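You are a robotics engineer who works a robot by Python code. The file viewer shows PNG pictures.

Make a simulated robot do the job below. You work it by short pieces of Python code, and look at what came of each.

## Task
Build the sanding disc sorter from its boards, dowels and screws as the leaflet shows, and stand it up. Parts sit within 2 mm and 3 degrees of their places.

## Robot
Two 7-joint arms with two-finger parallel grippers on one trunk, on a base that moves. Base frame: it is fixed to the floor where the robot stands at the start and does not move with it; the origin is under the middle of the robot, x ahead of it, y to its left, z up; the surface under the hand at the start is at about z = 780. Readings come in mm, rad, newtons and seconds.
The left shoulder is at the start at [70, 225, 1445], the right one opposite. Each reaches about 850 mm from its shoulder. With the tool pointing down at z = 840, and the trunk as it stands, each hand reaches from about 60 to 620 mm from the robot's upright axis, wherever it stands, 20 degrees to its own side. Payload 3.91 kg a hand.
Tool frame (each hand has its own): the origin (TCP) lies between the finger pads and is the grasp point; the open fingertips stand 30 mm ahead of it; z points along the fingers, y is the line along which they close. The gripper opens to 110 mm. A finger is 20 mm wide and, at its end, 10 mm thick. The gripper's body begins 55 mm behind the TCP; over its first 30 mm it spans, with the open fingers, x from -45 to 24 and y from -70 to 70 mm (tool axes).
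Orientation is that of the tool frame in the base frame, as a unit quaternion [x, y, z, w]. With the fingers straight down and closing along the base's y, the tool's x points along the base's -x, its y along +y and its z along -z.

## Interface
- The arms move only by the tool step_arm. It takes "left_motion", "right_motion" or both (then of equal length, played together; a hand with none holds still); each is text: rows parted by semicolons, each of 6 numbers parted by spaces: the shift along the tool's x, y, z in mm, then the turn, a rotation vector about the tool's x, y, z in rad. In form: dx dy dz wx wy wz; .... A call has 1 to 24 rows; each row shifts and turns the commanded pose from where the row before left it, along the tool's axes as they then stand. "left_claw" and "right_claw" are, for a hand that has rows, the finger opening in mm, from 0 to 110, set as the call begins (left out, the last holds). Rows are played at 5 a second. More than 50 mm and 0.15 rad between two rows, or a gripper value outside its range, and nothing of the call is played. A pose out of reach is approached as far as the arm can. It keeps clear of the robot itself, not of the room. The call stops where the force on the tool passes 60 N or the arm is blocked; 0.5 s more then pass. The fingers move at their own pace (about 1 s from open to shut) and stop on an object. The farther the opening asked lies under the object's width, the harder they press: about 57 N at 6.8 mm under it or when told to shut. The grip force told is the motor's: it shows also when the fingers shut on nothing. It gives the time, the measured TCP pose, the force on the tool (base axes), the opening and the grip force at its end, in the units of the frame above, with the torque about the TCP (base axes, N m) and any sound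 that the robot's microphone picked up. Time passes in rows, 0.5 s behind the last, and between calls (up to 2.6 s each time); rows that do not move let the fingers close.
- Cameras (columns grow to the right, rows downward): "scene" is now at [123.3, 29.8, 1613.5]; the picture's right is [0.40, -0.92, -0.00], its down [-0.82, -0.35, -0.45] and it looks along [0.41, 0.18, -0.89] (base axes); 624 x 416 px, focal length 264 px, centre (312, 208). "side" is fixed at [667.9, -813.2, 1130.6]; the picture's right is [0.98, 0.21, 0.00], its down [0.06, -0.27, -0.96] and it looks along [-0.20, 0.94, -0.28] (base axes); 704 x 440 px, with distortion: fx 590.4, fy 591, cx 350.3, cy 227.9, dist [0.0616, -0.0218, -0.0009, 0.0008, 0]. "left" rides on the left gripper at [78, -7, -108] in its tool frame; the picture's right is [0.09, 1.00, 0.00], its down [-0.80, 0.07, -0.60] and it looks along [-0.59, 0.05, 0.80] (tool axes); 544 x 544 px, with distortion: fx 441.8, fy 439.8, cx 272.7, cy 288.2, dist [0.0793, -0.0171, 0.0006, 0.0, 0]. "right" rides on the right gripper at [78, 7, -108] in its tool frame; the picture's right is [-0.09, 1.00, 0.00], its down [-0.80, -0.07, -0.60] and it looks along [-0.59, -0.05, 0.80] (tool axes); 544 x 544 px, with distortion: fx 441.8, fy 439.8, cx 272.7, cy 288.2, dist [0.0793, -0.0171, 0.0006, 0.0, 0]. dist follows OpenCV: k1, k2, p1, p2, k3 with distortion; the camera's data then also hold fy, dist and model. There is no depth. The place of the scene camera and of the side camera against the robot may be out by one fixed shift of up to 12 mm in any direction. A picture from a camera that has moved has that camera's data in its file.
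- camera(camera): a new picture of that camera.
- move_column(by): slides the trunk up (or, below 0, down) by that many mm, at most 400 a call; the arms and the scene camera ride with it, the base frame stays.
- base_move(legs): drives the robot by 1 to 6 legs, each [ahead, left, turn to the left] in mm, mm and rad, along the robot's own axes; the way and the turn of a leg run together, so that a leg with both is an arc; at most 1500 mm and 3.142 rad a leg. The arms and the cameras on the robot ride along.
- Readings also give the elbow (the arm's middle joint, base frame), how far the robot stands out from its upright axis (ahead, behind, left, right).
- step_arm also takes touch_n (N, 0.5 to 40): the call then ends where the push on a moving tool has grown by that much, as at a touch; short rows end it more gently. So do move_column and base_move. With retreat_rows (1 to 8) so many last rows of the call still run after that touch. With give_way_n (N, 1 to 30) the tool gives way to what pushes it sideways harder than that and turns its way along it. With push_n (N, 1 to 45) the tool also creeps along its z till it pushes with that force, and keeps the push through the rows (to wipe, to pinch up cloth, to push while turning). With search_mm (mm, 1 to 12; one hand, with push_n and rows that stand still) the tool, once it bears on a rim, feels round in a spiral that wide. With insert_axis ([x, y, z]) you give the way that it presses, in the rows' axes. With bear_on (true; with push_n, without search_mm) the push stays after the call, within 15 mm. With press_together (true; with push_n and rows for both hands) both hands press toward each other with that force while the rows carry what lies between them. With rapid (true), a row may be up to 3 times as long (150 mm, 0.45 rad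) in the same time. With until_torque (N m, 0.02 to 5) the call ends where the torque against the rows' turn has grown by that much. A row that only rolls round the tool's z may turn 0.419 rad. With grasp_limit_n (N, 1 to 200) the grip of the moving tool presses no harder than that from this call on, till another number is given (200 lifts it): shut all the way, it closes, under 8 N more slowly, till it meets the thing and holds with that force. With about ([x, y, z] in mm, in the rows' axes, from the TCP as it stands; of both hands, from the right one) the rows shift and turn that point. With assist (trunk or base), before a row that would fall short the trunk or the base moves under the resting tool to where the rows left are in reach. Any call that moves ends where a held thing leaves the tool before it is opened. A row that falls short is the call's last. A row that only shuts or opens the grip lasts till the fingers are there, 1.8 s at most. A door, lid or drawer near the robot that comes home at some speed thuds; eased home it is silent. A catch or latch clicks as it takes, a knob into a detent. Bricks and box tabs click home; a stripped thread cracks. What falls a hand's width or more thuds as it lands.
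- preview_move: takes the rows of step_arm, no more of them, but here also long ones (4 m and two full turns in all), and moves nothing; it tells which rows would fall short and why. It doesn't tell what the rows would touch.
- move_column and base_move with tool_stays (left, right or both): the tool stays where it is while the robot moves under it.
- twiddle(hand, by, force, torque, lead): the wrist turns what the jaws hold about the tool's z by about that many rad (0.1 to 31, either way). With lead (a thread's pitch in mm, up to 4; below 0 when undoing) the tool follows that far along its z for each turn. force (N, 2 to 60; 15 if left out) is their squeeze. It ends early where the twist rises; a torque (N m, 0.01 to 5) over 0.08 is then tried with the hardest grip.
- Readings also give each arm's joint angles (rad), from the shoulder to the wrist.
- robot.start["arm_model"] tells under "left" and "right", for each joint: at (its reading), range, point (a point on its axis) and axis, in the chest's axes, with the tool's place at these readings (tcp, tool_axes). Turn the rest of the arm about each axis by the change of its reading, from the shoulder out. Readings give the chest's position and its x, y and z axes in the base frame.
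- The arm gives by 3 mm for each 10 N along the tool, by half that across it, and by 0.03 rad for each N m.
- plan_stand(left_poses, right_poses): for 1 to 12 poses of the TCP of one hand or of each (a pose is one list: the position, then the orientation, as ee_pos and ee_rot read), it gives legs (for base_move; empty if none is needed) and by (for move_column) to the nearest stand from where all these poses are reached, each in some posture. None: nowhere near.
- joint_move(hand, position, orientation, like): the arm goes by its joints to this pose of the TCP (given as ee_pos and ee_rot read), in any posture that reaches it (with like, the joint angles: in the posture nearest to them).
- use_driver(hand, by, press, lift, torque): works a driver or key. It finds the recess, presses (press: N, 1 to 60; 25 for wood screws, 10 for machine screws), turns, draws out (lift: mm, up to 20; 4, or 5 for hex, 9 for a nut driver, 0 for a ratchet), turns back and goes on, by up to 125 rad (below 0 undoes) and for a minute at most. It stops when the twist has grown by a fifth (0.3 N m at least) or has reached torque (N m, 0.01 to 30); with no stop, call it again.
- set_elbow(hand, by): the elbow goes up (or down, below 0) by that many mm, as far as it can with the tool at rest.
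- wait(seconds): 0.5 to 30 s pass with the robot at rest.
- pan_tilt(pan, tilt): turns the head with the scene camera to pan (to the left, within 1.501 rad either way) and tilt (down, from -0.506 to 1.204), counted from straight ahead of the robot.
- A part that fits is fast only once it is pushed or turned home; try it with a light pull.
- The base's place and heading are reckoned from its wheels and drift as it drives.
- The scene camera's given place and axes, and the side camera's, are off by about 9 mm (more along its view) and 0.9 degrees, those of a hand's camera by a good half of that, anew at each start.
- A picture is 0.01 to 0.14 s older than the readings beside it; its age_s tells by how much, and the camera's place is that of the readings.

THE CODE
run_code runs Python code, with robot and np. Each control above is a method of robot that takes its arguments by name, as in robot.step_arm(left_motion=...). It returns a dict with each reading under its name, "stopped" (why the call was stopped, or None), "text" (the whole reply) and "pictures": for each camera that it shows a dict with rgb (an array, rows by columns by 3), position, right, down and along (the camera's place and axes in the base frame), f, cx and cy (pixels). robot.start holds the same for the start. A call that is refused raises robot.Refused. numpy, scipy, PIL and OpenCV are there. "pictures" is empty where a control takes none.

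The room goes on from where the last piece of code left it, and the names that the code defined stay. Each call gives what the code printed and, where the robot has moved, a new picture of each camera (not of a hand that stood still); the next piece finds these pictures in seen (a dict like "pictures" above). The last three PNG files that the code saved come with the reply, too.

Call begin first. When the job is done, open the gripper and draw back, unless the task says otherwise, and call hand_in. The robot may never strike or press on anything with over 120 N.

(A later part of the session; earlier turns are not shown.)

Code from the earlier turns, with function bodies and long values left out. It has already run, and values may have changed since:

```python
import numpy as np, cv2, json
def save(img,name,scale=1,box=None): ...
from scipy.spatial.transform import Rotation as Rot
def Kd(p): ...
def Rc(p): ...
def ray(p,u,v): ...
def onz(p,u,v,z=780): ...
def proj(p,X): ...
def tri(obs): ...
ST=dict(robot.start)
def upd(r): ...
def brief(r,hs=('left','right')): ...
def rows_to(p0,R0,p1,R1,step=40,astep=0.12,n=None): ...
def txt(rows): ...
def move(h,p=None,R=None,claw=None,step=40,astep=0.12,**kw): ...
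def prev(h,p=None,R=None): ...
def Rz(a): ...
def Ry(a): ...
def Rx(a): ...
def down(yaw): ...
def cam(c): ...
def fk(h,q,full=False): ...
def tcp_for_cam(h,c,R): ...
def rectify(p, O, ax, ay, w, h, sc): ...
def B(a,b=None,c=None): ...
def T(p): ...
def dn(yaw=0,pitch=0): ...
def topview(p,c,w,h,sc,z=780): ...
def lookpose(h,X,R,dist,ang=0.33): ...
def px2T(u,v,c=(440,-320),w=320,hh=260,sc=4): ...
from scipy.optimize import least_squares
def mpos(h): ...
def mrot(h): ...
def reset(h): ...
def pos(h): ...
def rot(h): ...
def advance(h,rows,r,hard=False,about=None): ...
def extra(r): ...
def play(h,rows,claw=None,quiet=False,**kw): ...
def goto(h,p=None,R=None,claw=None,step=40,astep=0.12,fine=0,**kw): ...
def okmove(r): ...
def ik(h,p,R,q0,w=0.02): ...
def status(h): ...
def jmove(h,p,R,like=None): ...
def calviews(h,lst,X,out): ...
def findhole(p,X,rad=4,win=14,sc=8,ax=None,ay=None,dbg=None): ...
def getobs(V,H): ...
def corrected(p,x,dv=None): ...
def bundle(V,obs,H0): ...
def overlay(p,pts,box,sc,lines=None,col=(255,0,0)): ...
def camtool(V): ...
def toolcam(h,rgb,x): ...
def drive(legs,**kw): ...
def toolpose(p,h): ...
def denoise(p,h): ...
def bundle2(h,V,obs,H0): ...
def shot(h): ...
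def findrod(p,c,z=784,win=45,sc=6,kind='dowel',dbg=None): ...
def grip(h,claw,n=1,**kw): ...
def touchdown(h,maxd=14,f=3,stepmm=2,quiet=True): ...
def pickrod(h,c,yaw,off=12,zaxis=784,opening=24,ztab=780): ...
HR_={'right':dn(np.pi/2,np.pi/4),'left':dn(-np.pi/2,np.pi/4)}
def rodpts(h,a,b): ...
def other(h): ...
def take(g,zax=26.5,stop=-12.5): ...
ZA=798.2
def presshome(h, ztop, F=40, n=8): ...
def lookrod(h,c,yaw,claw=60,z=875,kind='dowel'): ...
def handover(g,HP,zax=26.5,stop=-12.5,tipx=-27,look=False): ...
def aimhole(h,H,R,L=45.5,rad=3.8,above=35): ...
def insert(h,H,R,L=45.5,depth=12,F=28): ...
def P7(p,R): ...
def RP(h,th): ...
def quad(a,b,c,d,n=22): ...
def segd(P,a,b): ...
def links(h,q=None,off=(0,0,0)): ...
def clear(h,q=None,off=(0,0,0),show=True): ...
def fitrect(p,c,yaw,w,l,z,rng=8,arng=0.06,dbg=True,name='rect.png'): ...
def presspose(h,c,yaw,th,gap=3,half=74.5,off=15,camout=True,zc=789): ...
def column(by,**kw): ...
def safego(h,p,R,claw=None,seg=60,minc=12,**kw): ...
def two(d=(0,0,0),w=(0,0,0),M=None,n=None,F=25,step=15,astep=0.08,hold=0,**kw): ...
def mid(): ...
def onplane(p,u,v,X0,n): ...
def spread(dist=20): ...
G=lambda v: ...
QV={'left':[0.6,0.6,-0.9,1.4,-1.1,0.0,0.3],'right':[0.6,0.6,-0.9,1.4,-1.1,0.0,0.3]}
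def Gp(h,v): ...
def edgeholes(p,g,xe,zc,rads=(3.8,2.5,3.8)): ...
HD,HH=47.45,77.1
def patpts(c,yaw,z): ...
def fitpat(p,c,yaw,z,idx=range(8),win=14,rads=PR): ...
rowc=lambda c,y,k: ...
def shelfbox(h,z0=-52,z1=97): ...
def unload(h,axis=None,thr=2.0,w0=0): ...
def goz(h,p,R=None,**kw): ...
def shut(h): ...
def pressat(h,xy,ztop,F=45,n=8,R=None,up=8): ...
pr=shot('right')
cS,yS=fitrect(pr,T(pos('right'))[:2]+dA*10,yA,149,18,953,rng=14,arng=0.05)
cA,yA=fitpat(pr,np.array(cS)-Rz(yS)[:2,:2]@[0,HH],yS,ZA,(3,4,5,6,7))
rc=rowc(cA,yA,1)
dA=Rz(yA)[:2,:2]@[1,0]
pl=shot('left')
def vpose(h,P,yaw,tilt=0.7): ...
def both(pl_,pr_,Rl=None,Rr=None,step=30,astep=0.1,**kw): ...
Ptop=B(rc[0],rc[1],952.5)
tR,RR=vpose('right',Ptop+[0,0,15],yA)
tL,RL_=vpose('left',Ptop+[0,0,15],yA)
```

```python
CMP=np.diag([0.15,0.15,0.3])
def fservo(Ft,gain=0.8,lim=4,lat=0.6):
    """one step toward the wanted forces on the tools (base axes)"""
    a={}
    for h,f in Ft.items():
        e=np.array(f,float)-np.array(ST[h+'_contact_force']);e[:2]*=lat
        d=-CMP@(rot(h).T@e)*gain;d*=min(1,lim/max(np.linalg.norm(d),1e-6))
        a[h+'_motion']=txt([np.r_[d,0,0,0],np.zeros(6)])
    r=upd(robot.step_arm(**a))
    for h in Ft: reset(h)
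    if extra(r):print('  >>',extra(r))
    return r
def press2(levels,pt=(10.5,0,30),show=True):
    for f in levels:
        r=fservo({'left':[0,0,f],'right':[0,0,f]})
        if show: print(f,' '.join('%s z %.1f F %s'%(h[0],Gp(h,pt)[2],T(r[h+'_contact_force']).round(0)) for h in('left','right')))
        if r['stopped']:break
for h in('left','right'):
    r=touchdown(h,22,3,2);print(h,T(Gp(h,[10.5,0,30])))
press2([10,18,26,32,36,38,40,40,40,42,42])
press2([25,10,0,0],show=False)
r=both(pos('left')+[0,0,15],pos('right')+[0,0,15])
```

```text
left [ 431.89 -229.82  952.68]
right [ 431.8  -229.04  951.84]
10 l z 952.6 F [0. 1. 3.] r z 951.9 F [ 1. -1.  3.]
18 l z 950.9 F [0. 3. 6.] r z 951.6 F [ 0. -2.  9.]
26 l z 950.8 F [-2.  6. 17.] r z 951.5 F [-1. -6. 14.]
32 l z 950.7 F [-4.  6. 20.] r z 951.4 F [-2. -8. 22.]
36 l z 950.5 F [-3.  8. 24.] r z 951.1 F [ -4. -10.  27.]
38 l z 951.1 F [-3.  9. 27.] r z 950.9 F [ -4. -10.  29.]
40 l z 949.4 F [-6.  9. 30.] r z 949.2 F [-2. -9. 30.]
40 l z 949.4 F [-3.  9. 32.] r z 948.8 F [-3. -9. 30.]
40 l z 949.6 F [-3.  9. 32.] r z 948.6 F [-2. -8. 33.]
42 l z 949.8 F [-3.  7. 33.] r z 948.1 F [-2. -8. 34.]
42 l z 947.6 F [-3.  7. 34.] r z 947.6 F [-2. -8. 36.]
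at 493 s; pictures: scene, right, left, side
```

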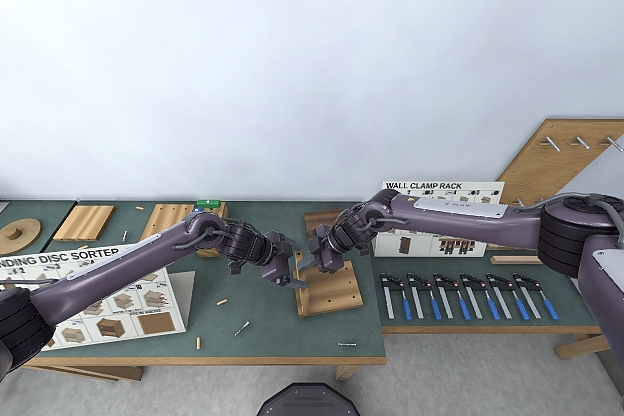

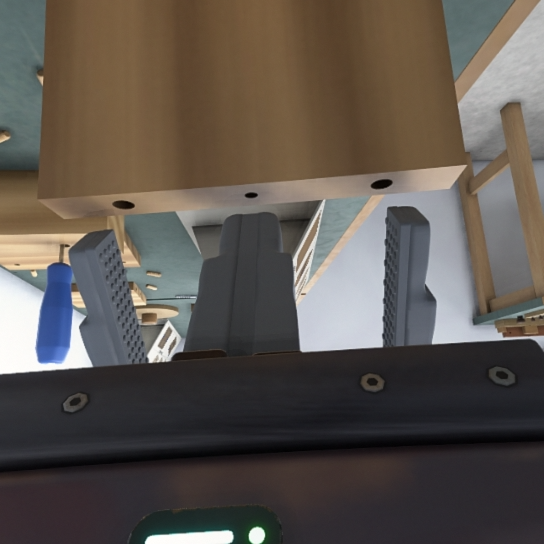

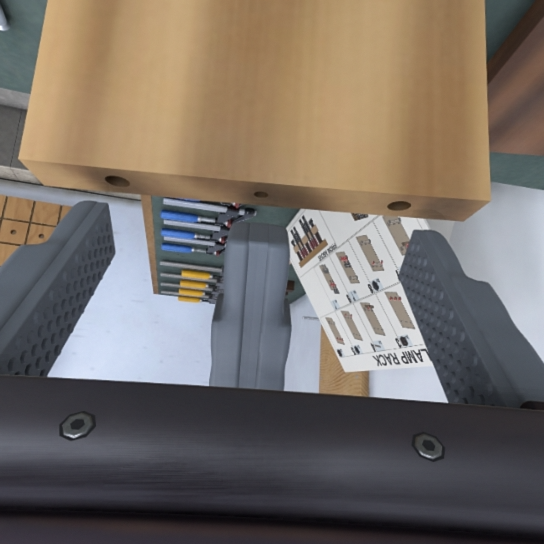

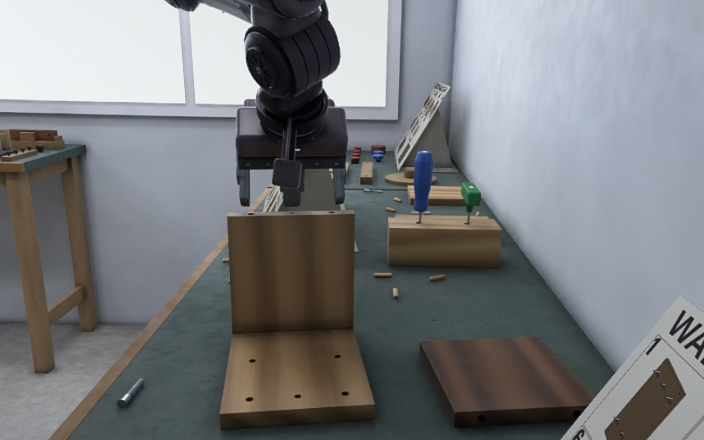

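```python
for h in('left','right'):
    r=touchdown(h,22,3,2);print(h,T(Gp(h,[10.5,0,30])))
press2([20,30,40,44,44,44,44,44,44])
press2([25,10,0,0,0],show=False)
r=both(pos('left')+[0,0,20],pos('right')+[0,0,20])
r=goz('right',B(440,-400,1020),dn(np.pi/2,0.5))
r=goto('left',B(423,-130,1000));r=goz('left',B(rc[0]-14,rc[1]+85,845),dn(-np.pi/2+yA,0.75))
pl=shot('left');save(overlay(pl,[],(60,120,480,330),3),'a.png')
```

```text
left [ 430.93 -227.89  948.37]
right [ 430.02 -232.73  948.12]
20 l z 947.9 F [0. 2. 5.] r z 947.9 F [-1. -1.  6.]
30 l z 947.8 F [-1.  5. 15.] r z 947.7 F [-0. -7. 17.]
40 l z 947.7 F [-1.  8. 21.] r z 947.4 F [-3. -8. 27.]
44 l z 948.0 F [-3. 11. 30.] r z 947.4 F [ -3. -11.  30.]
44 l z 948.0 F [-3.  9. 33.] r z 947.3 F [ -2. -10.  32.]
44 l z 947.9 F [-4. 10. 37.] r z 947.2 F [ -3. -10.  35.]
44 l z 947.5 F [-3.  9. 36.] r z 946.7 F [ -2. -10.  37.]
44 l z 947.3 F [-4.  9. 38.] r z 946.4 F [ -1. -10.  39.]
44 l z 947.2 F [-2.  7. 37.] r z 946.3 F [-2. -7. 40.]
at 512 s; pictures: scene, right, left, side, a.png
```

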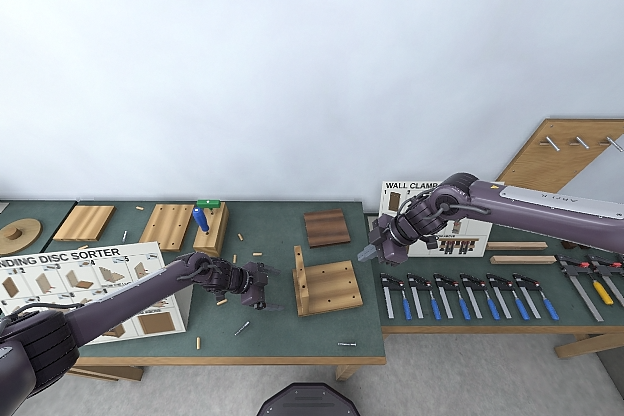

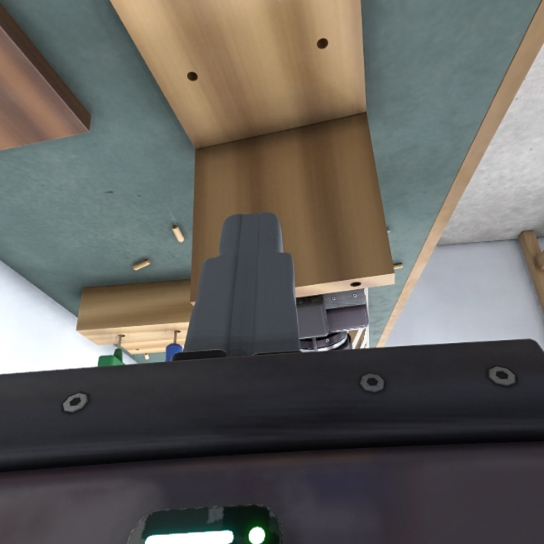

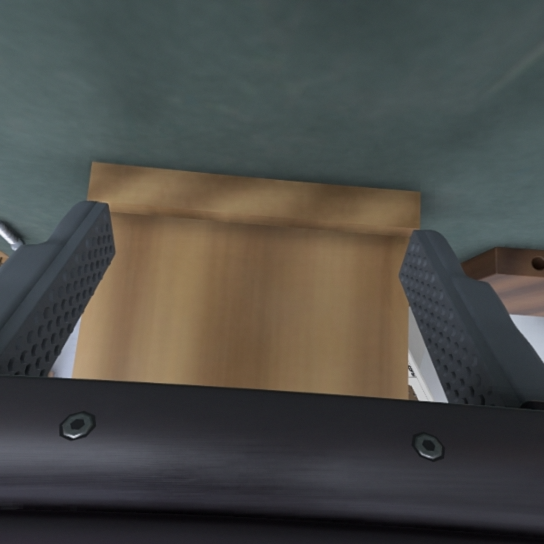

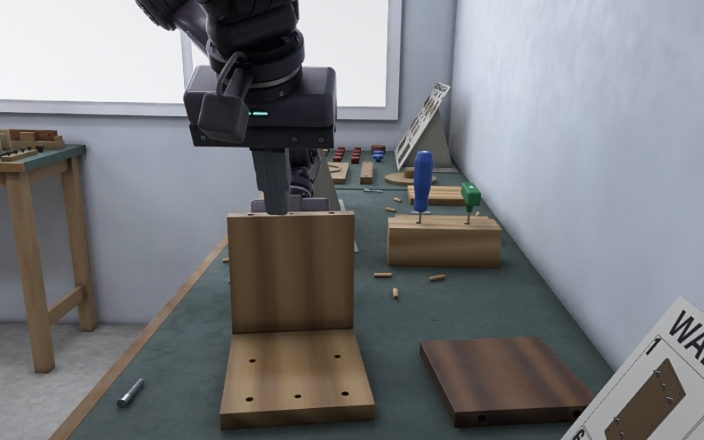

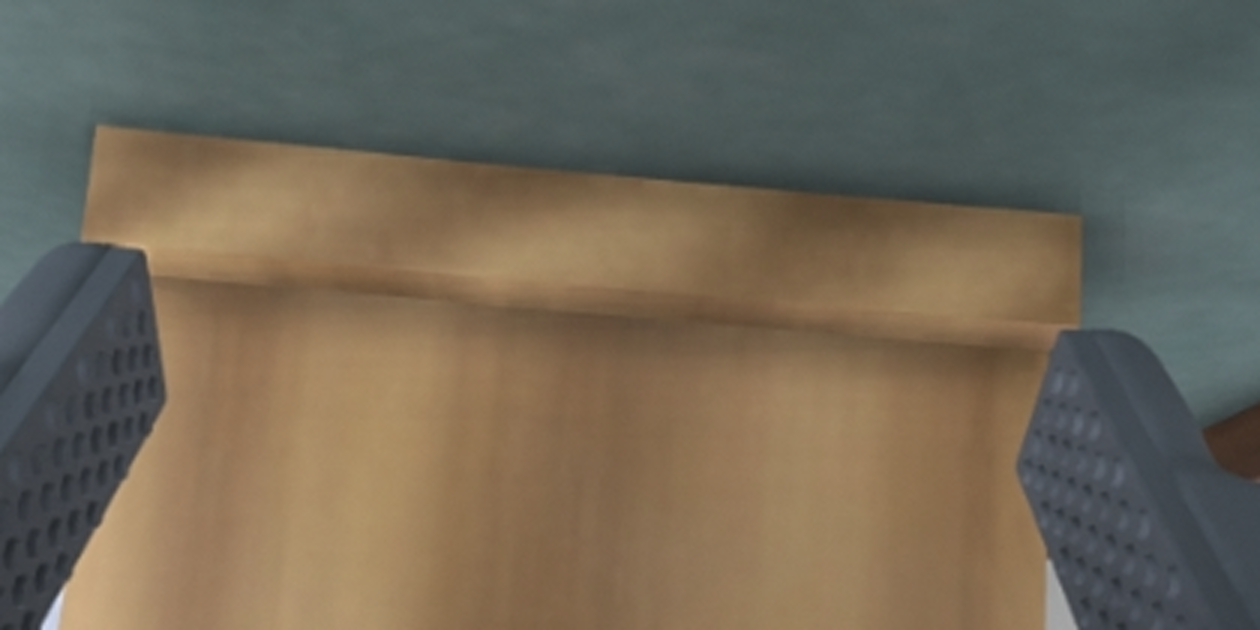

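```python
r=goz('left',B(423,-110,980),dn(-np.pi/2,0.7))
t=B(330,-400,960);q,e,ea=ik('right',t,dn(0,0.1),[0,0,0,1.8,-0.3,-1.5,0.3])
r=goz('right',B(380,-420,1000),dn(0.8,0.2));r=jmove('right',t,dn(0,0.1),q);status('right')
r=goz('right',B(285,-385,870),dn(-np.pi/2,0),claw=60);status('right')
pr=shot('right');save(topview(pr,(285,-370),100,80,10,784),'a.png')
```

```text
right T [ 329.61 -399.16  959.8 ] q [-0.316, 0.112, -0.195, 1.951, -0.377, -1.515, 0.599] elb [ -34. -502. 1154.] F [-0.8  1.1 -1.1] M [0.05 0.   0.03] gap 0.0 42.5
right T [ 285.08 -385.2   869.43] q [-0.361, 0.031, -0.347, 1.71, 0.415, -1.337, 1.503] elb [ -48. -477. 1157.] F [ 0.1  0.4 -0.4] M [ 0.04  0.   -0.02] gap 59.7 0.1
at 523 s; pictures: scene, right, left, side, a.png
```

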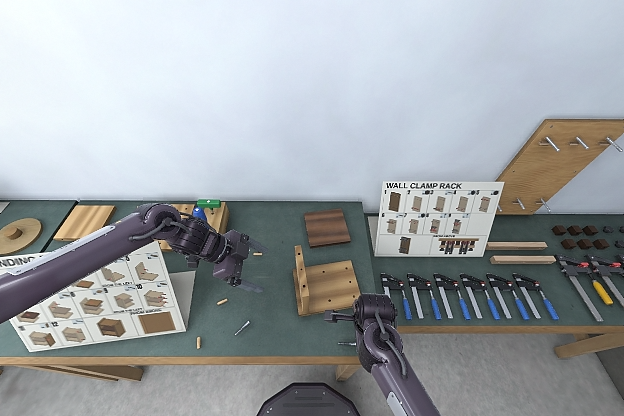

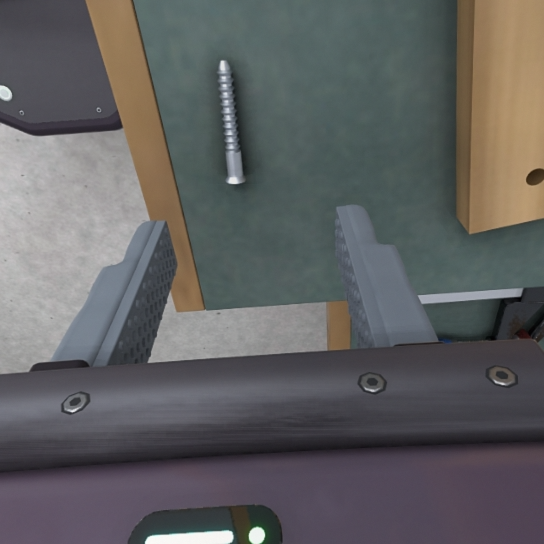

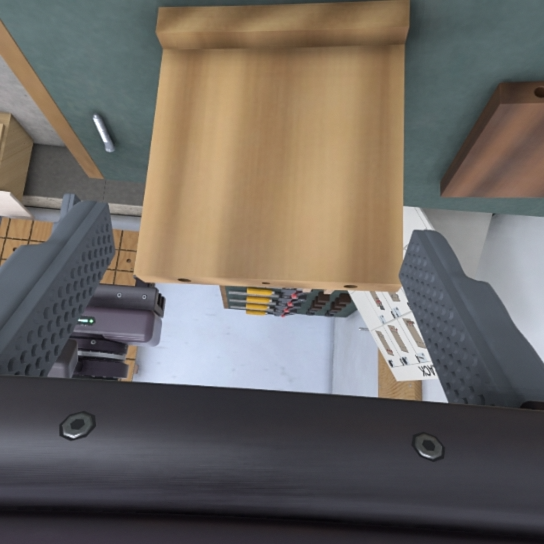

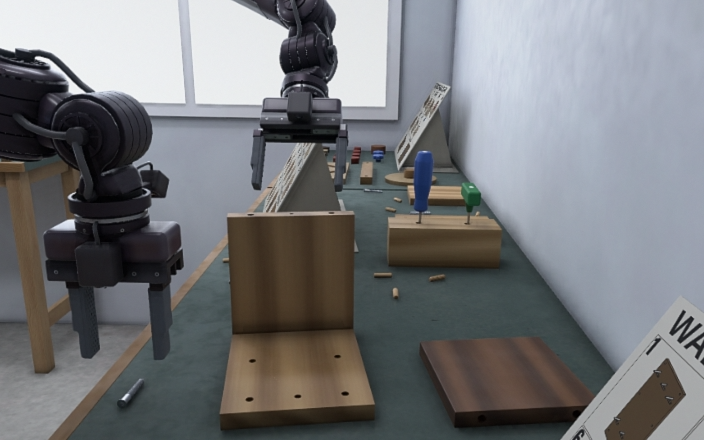

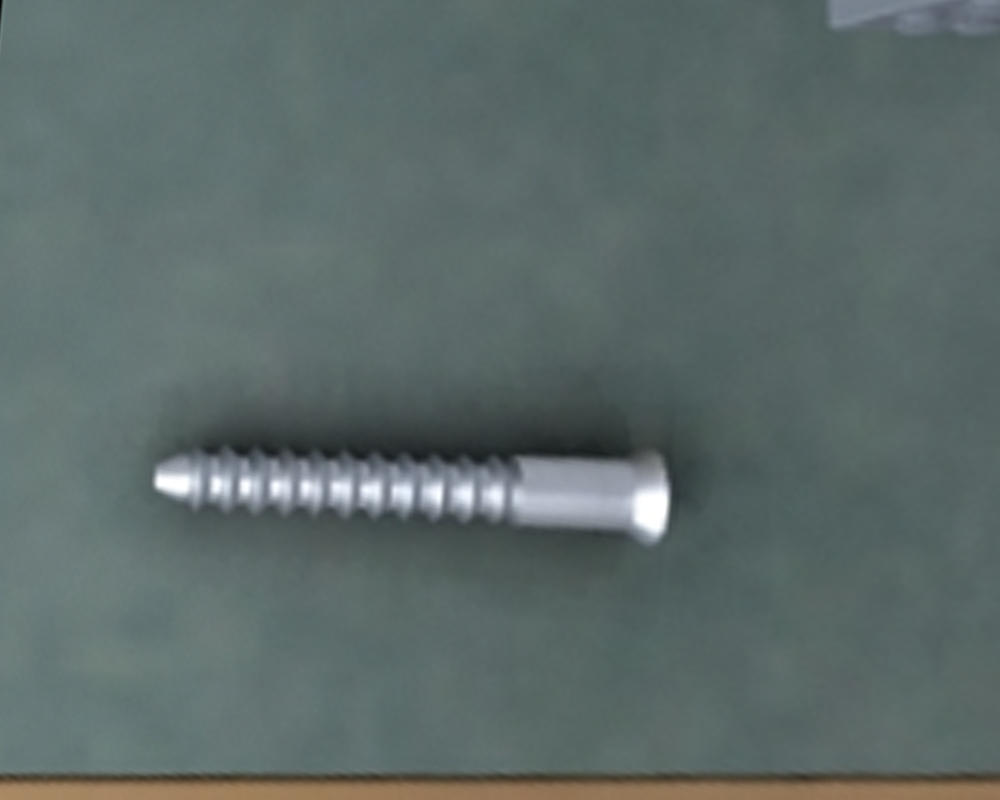

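```python
def pickscrew(h,head,tip):
    head=np.array(head,float);u=np.array(tip,float)-head;u/=np.linalg.norm(u)
    yaw=np.arctan2(-u[1],-u[0]);return pickrod(h,head,yaw,off=30)
off=T(pos('right')-pr['tp'])[:2]
pickscrew('right',np.array([275.3,-385.2])+off,np.array([277.3,-335.5])+off)
r=goz('right',B(300,-400,930),dn(-0.5,0))
r=goz('right',B(360,-380,960),dn(0.8,0.1));status('right')
HP=B(400,-130,950)
r=goz('left',B(400,-30,1020),dn(-np.pi/2,np.pi/4),claw=24);clear('left')
r=goz('right',B(400,-330,1030),dn(1.3,0.6));status('right')
print(prev('right',B(400,-200,1020),HR_['right']))
```

```text
touch True [ 277.67 -355.54  810.6 ] [-0.28 -0.46  1.  ]
gap 5.3 56.3 [ 0.41 -1.18  1.1 ]
gap 5.3
right T [ 360.27 -379.99  959.9 ] q [-0.195, -0.038, -0.072, 1.824, -0.661, -1.546, -0.084] elb [   4. -462. 1145.] F [0.  0.3 0. ] M [0.   0.02 0.  ] gap 5.3 56.8
left clear [(36, 'cam', 'leaf'), (70, 'neck', 'leaf'), (77, 'wrist', 'leaf')]
  >> right ["right hand out of reach, approached as far as the arm can: row 2 (row 2: the arm would meet the robot's body; short by 12.0 mm and 0.087 rad)"]
  >> right ["right hand out of reach, approached as far as the arm can: row 1 (row 1: the arm would meet the robot's body; short by 13.0 mm and 0.105 rad)"]
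Traceback (most recent call last):
  File "code64", line 11, in <module>
    r=goz('right',B(400,-330,1030),dn(1.3,0.6));status('right')
  File "code58", line 14, in goz
    assert np.linalg.norm(mpos(h)-p)<3.5,('not there',T(mpos(h)),T(p))
           ^^^^^^^^^^^^^^^^^^^^^^^^^^^^^
AssertionError: ('not there', array([ 369.2 , -368.45,  975.6 ]), array([ 400., -330., 1030.]))
at 541 s; pictures: scene, right, left, side
```

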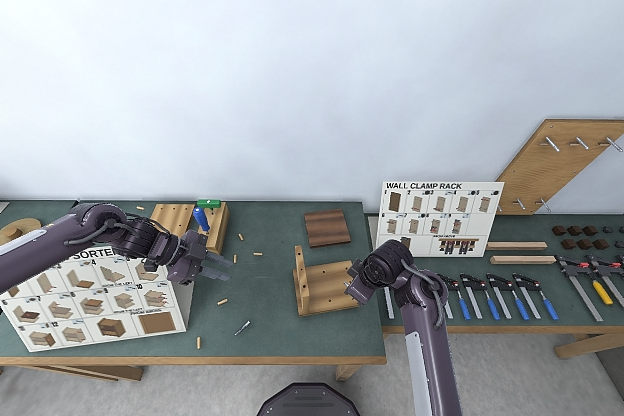

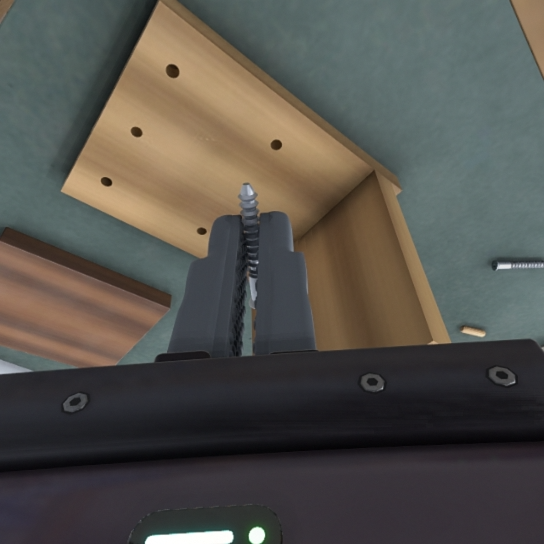

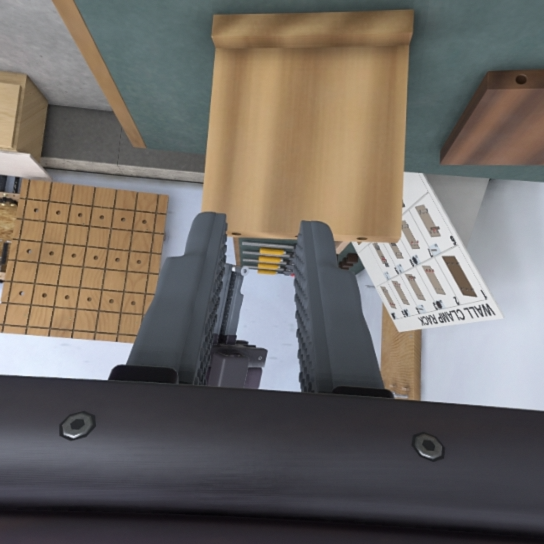

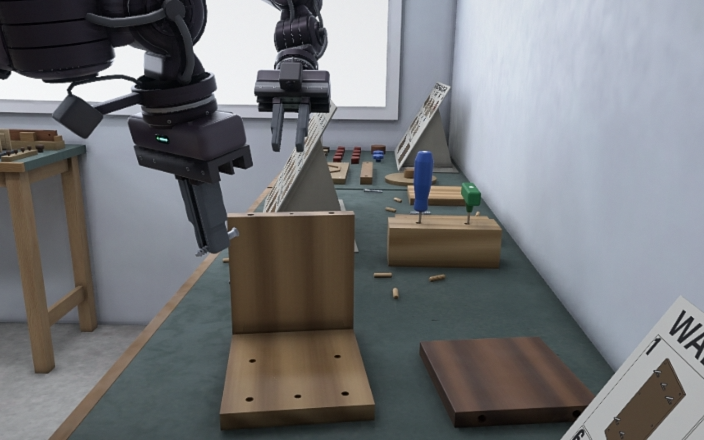

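```python
def jcheck(h,q):
    q0=np.array(ST[h+'_joint angles']);cs=[];tips=[]
    for a in np.linspace(0,1,15):
        qq=q0+(q-q0)*a;cs.append(clear(h,qq,show=False));p,R=fk(h,qq);tips.append(T(p+R[:,2]*30))
    tips=np.array(tips);return min(cs),tips.min(0).round(),tips.max(0).round()
def jgo(h,p,R,q0,minc=25,zmin=0):
    q,e,ea=ik(h,p,R,q0);c,lo,hi=jcheck(h,q);print('jgo',h,q,'err %.1f'%e,c,lo,hi)
    assert e<5 and c[0]>=minc and lo[2]>=zmin,'not safe'
    return jmove(h,p,R,q)
r=goz('left',B(410,-120,1060),HR_['left'])
r=jgo('right',B(400,-380,1040),HR_['right'],QV['right']);status('right')
handover('right',B(410,-250,1020),zax=26,stop=-12.5,tipx=-30,look=True);status('left');status('right')
```

```text
jgo right [ 0.48  0.87 -0.77  1.66 -1.12  0.1   0.38] err 0.0 (204, 'body', 'nleaf') [ 370. -363.  949.] [ 476. -274. 1025.]
Traceback (most recent call last):
  File "code65", line 12, in <module>
    r=jgo('right',B(400,-380,1040),HR_['right'],QV['right']);status('right')
  File "code65", line 10, in jgo
    return jmove(h,p,R,q)
  File "code18", line 53, in jmove
    r=upd(robot.joint_move(**a));reset(h)
          ~~~~~~~~~~~~~~~~^^^^^
Refused: it found no way there; nothing moved
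at 543 s; pictures: scene, left, side
```

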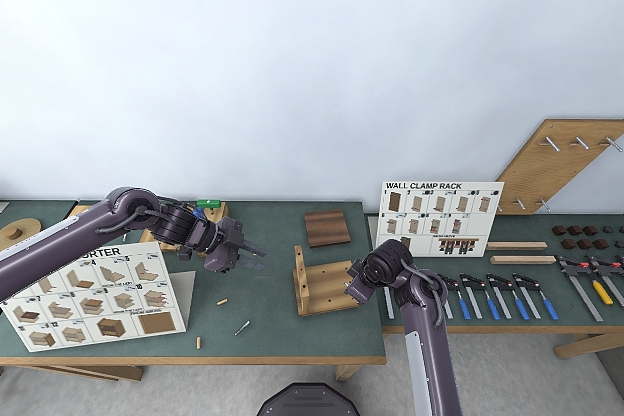

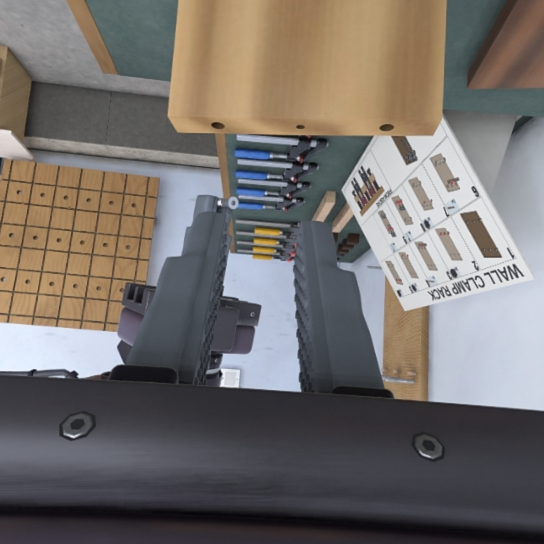

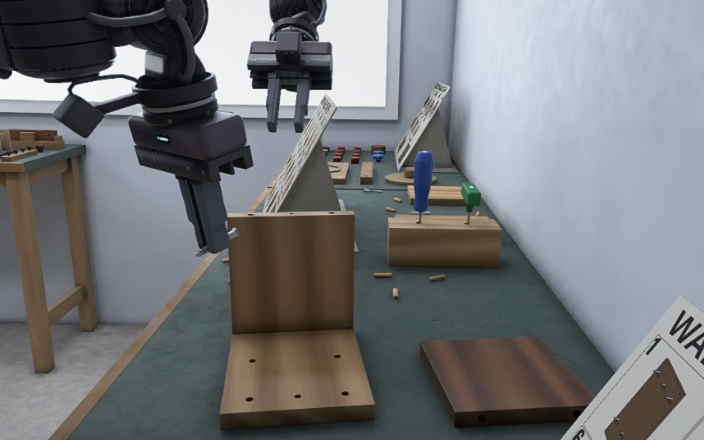

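```python
r=goz('right',B(380,-430,935),dn(0.6,0.25));status('right')
r=jgo('right',B(400,-430,1030),HR_['right'],QV['right']);status('right')
handover('right',B(410,-250,1020),zax=26,stop=-12.5,tipx=-30,look=True);status('left');status('right')
```

```text
right T [ 380.36 -429.94  935.13] q [-0.227, -0.023, 0.098, 1.775, -0.663, -1.304, -0.042] elb [  -9. -471. 1149.] F [ 0.1 -0.1  0.2] M [-0.03  0.02  0.02] gap 5.3 56.6
jgo right [ 0.46  0.95 -0.76  1.59 -1.13  0.2   0.29] err 0.0 (171, 'body', 'nleaf') [ 383. -427.  907.] [ 487. -330. 1009.]
right T [ 400.72 -429.96 1030.6 ] q [0.436, 0.951, -0.731, 1.616, -1.14, 0.182, 0.293] elb [ 136. -709. 1282.] F [-0.6 -0.2 -0.6] M [ 0.    0.02 -0.02] gap 5.3 57.0
left T [ 410.25 -194.94 1074.3 ] q [0.728, 0.817, -1.052, 1.752, -0.998, 0.059, 0.63] elb [ 194.  181. 1291.] F [0.2 0.3 0.3] M [0.01 0.02 0.  ] gap 23.8 0.2
right T [ 409.97 -268.55 1038.42] q [0.536, 0.613, -0.85, 1.627, -1.096, -0.113, 0.48] elb [ 182. -635. 1235.] F [ 0.  -0.3 -0.8] M [0.01 0.02 0.01] gap 5.3 57.8
at 553 s; pictures: scene, right, left, side, ho.png
```

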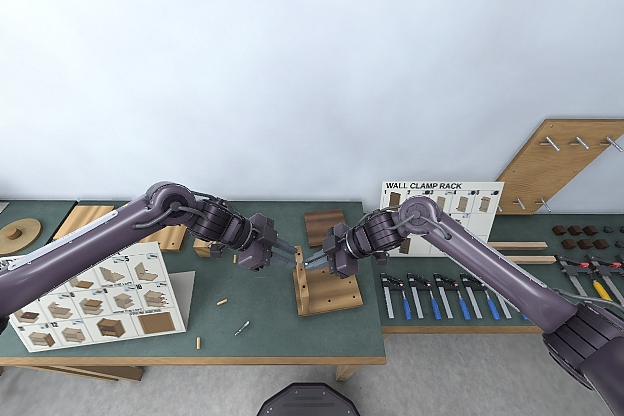

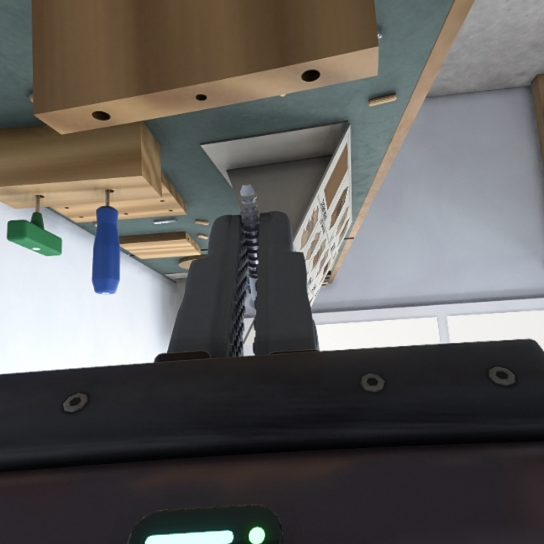

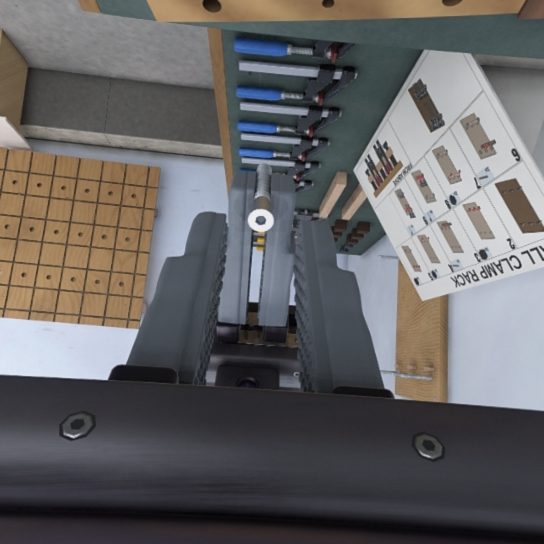

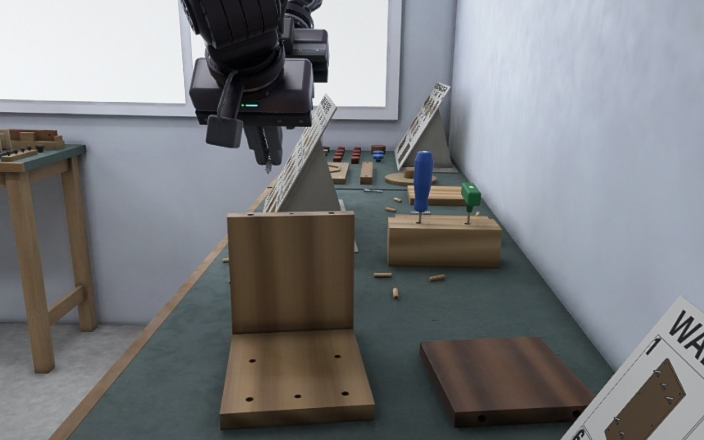

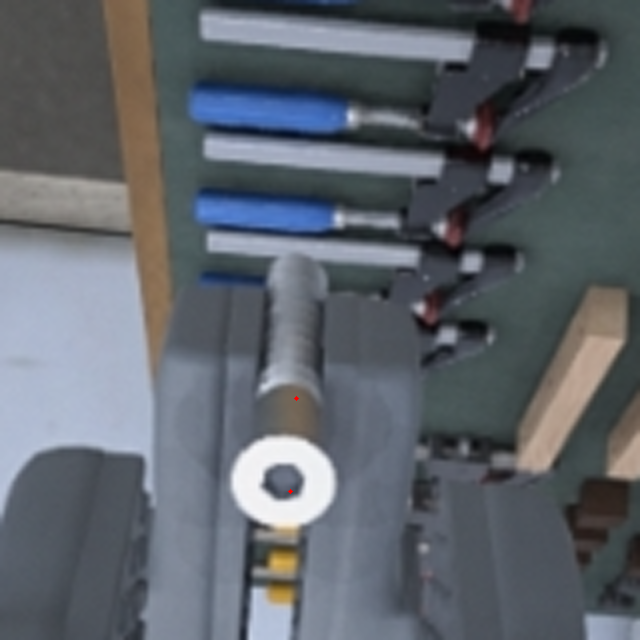

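```python
def take(g,zax=26.5,stop=-12.5,dy=0):
    h=other(g)
    t=pos(g)+rot(g)@[stop-30,0,zax]+rot(h)[:,1]*dy
    r=goto(h,t,None,step=8,touch_n=4)
    r=grip(h,0,3);print('recv gap',r[h+'_finger_gap'],r[h+'_finger_force'],T(r[h+'_contact_force']),T(r[g+'_contact_force']))
    if r[h+'_finger_gap']<3: return False
    r=grip(g,26,3)
    r=play(g,[[10,0,-15,0,0,0],[10,0,-35,0,0,0]])
    print('recv gap',r[h+'_finger_gap'])
    return True
take('right',27,-13.5,-0.6)
pl=shot('left');pr=shot('right')
save(np.hstack([overlay(pl,rodpts('left',[0,0,13.5],[0,0,63.5]),(190,140,350,300),4),overlay(pr,rodpts('left',[0,0,13.5],[0,0,63.5]),(170,130,330,290),4)]),'a.png')
```

```text
recv gap 8.5 57.3 [-0.31 -0.05 -0.8 ] [-1.18 -1.02 -1.1 ]
recv gap 8.5
at 559 s; pictures: scene, right, left, side, a.png
```

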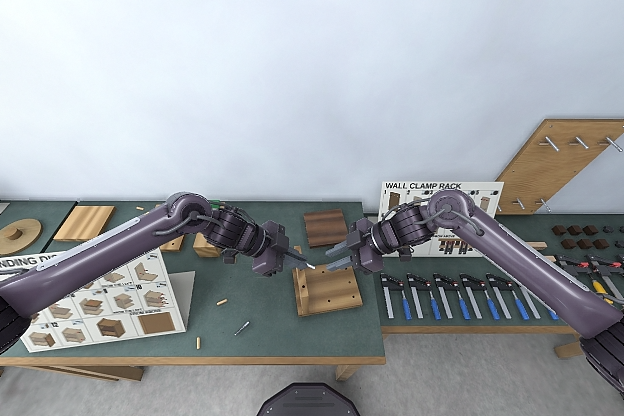

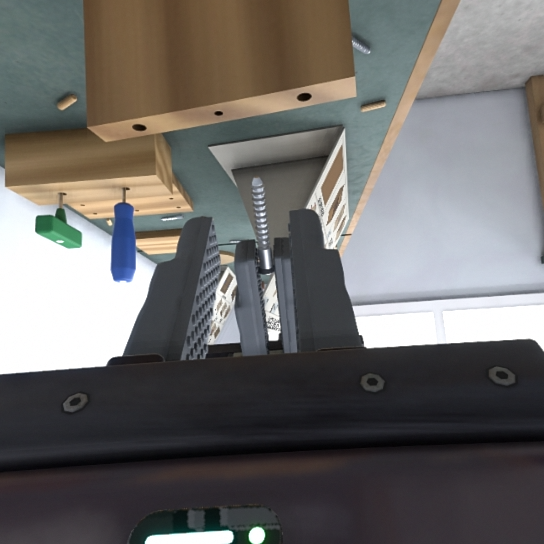

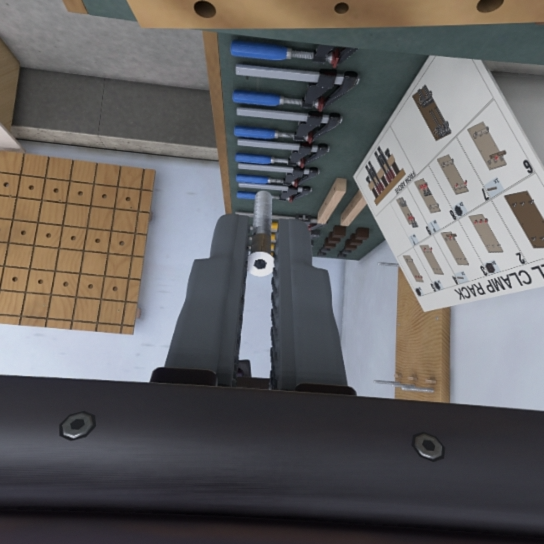

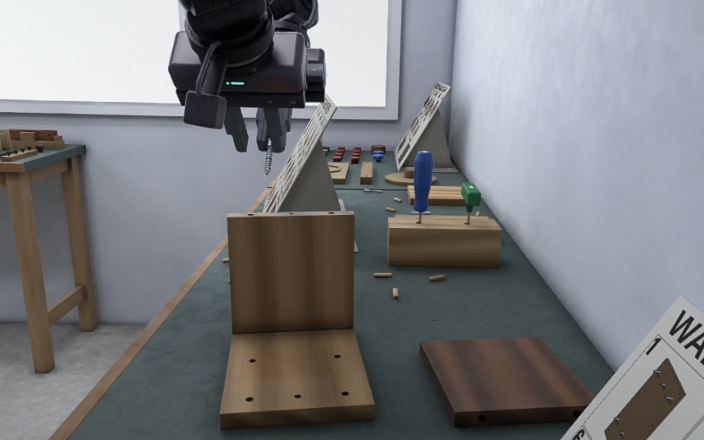

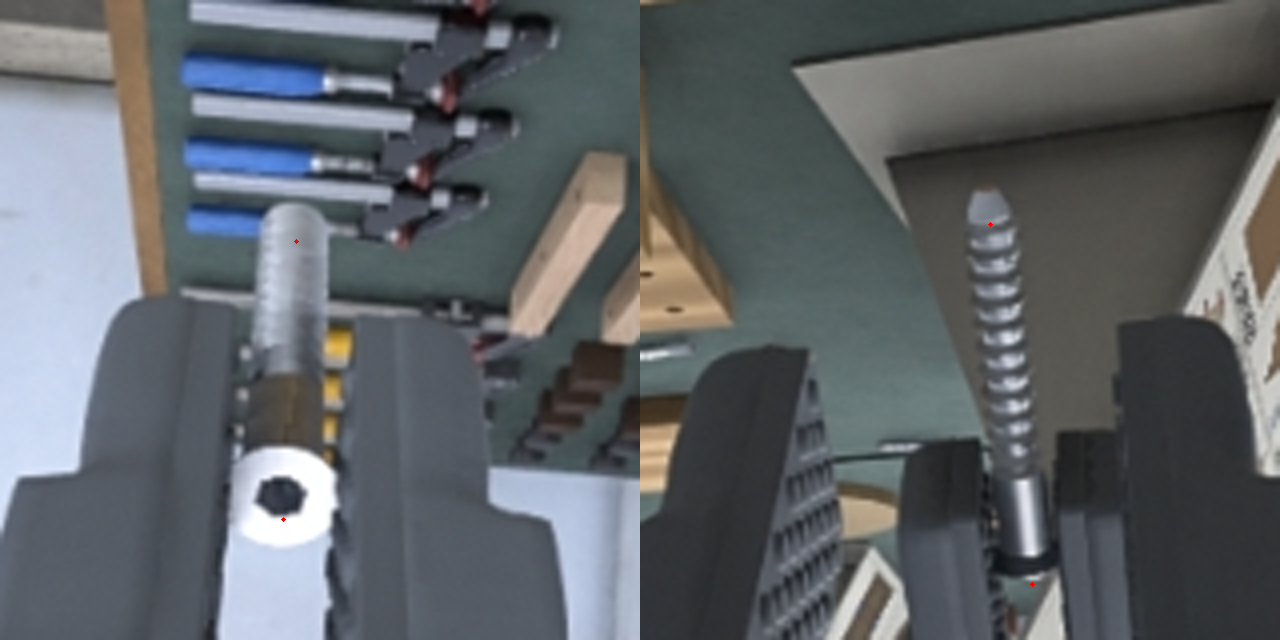

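```python
def totool(p,X): return p['tR'].T@(X-p['tp'])
hd,e=tri([(pl,190+281.5/4-.5,140+496.5/4-.5),(pr,170+390.5/4-.5,130+563.5/4-.5)]);print(totool(pl,hd),e)
tp_,e=tri([(pl,190+294.5/4-.5,140+222.5/4-.5),(pr,170+347.5/4-.5,130+190.5/4-.5)]);print(totool(pl,tp_),e)
r=goz('left',B(420,-60,1080),dn(-np.pi/2,0.5));clear('left')
r=goz('right',B(rc[0]-10,rc[1]-30,1010),dn(0.6,0.1),claw=60);status('right')
pr=shot('right');cA,yA=fitpat(pr,cA,yA,ZA,(3,4,5,6,7));rc=rowc(cA,yA,1)+T(pos('right')-pr['tp'])[:2];print(rc)
print(prev('right',B(rc[0],rc[1],990),dn(yA,0)))
```

```text
[-0.45 -0.1  16.75] [0.0995158835217939, 0.09951588352176138]
[-0.06 -0.2  67.32] [0.11824314720473032, 0.11824314720467438]
left clear [(99, 'cam', 'leaf'), (144, 'neck', 'leaf'), (158, 'body', 'leaf')]
right T [ 420.63 -259.94 1009.85] q [0.93, 0.283, -1.276, 1.438, -1.452, -0.665, 1.962] elb [ 278. -541. 1274.] F [ 0.  -0.3 -0.1] M [-0.02 -0.02 -0.01] gap 60.3 0.1
pattern n=3 [ 442.31 -305.85] yaw 0.1635 res 0.09 scale 1.0016
[ 429.9  -230.26]
every row is in reach
at 564 s; pictures: scene, right, left, side
```

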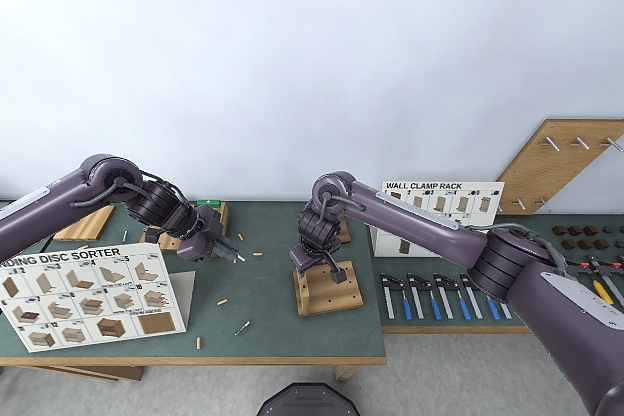

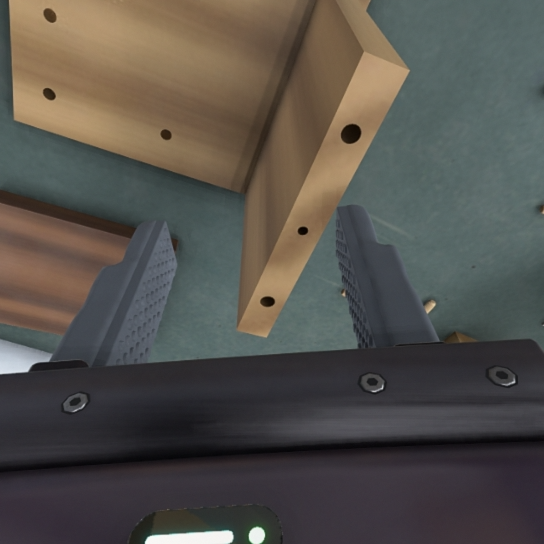

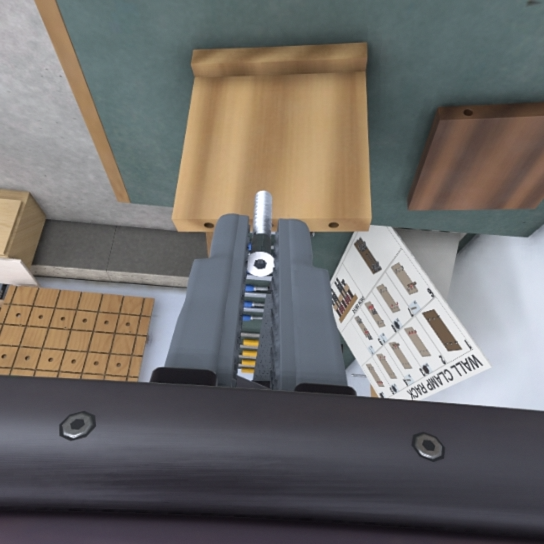

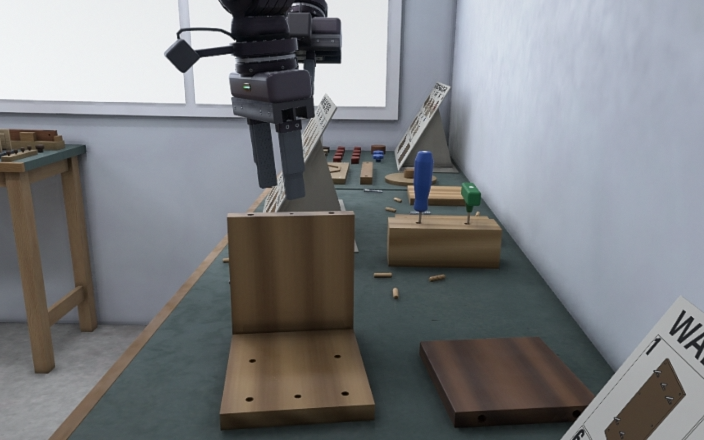

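```python
r=goz('right',B(rc[0],rc[1],990),dn(yA,0),claw=40)
r=goto('right',B(rc[0],rc[1],905),None,step=14,touch_n=4)
r=upd(robot.set_elbow(hand='right',by=-100));status('right')
r=grip('right',0,4)
r=goz('right',pos('right')+[0,0,8],step=4);r=upd(robot.wait(seconds=0.5));status('right')
r=goz('right',B(330,-245,913),dn(0,0),step=15,astep=0.04);status('right')
pr=shot('right');save(topview(pr,(290,-245),240,200,4,780),'a.png')
```

```text
right T [ 429.66 -230.09  905.2 ] q [0.469, -0.042, -0.656, 0.998, -0.986, -1.264, 1.419] elb [ 189. -449. 1184.] F [-0.7  0.6 -0.2] M [-0.02  0.01  0.02] gap 40.1 0.0
right T [ 429.36 -229.92  913.26] q [0.459, -0.04, -0.635, 1.028, -1.016, -1.283, 1.435] elb [ 190. -452. 1182.] F [-1.2  0.2 -6.3] M [0.29 0.01 0.  ] gap 17.7 57.4
right T [ 330.05 -245.04  913.82] q [0.124, 0.035, -0.595, 1.44, -1.058, -1.463, 1.646] elb [  93. -476. 1150.] F [-1.  -3.2 18.8] M [ 0.35 -0.79  0.14] gap 17.7 57.0
at 579 s; pictures: scene, right, side, a.png
```

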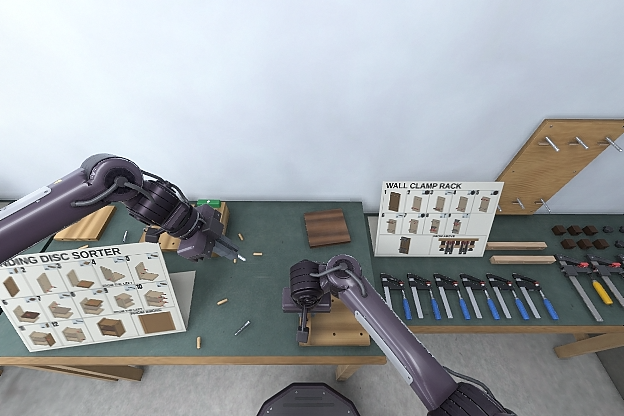

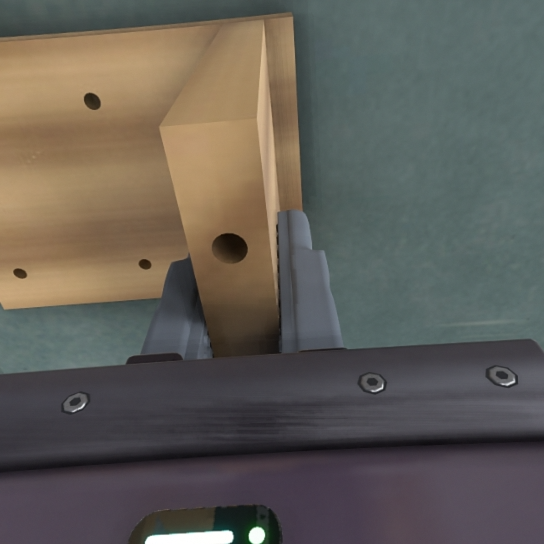

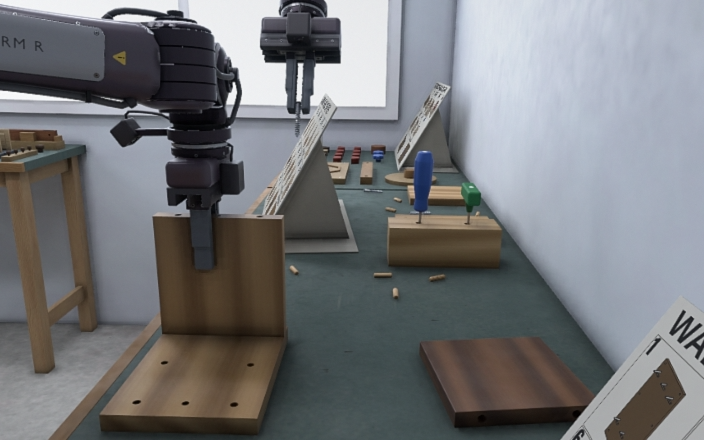

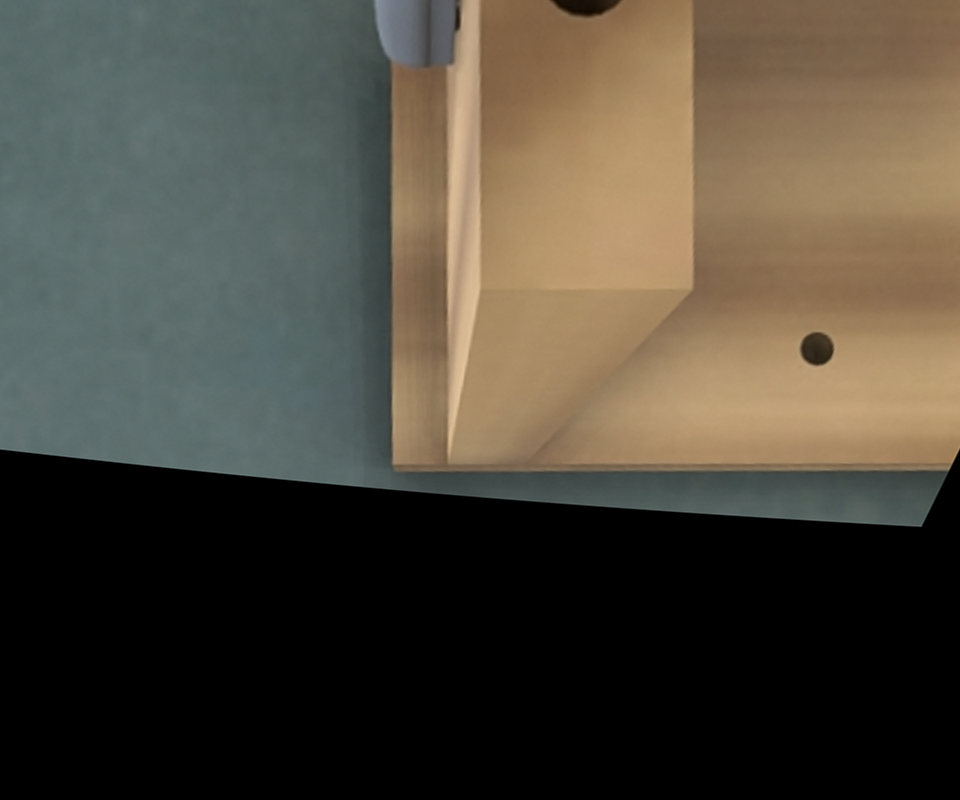

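```python
def pnp(p,model,uv,R0,t0):
    """model points (work frame) -> pose in the table frame"""
    model=np.array(model,float)
    def f(x): return (proj(p,B(model@(Rot.from_rotvec(x[3:]).as_matrix()@R0).T+x[:3]))-np.array(uv)).ravel()
    s_=least_squares(f,np.r_[t0,0,0,0],x_scale=[1,1,1,.01,.01,.01]);print('pnp',s_.x[:3],'rot',s_.x[3:].round(4).tolist(),'res %.2f'%np.abs(s_.fun).max())
    return s_.x[:3],Rot.from_rotvec(s_.x[3:]).as_matrix()@R0
# work frame: origin under the bottom row's middle on the bench
tW,RW=pnp(pr,[(-74.5,-9,167),(-74.5,9,167),(-HD,0,167),(-HD,-HH,18),(HD,-HH,18),(HD,-2*HH,18)],[(160,126),(256,119),(229,248),(92,101),(145,264),(19,273)],np.eye(3),[340,-245,785])
for a in(-74.5,74.5):
    for b in(21.5,-176): print(tW+RW@[a,b,0])
```

```text
pnp [ 347.61 -246.52  776.52] rot [-0.0052, -0.0022, -0.0017] res 1.10
[ 273.15 -224.89  776.25]
[ 272.81 -422.39  777.28]
[ 422.15 -225.15  776.57]
[ 421.8  -422.64  777.6 ]
at 579 s; pictures: none, as the robot has not moved
```

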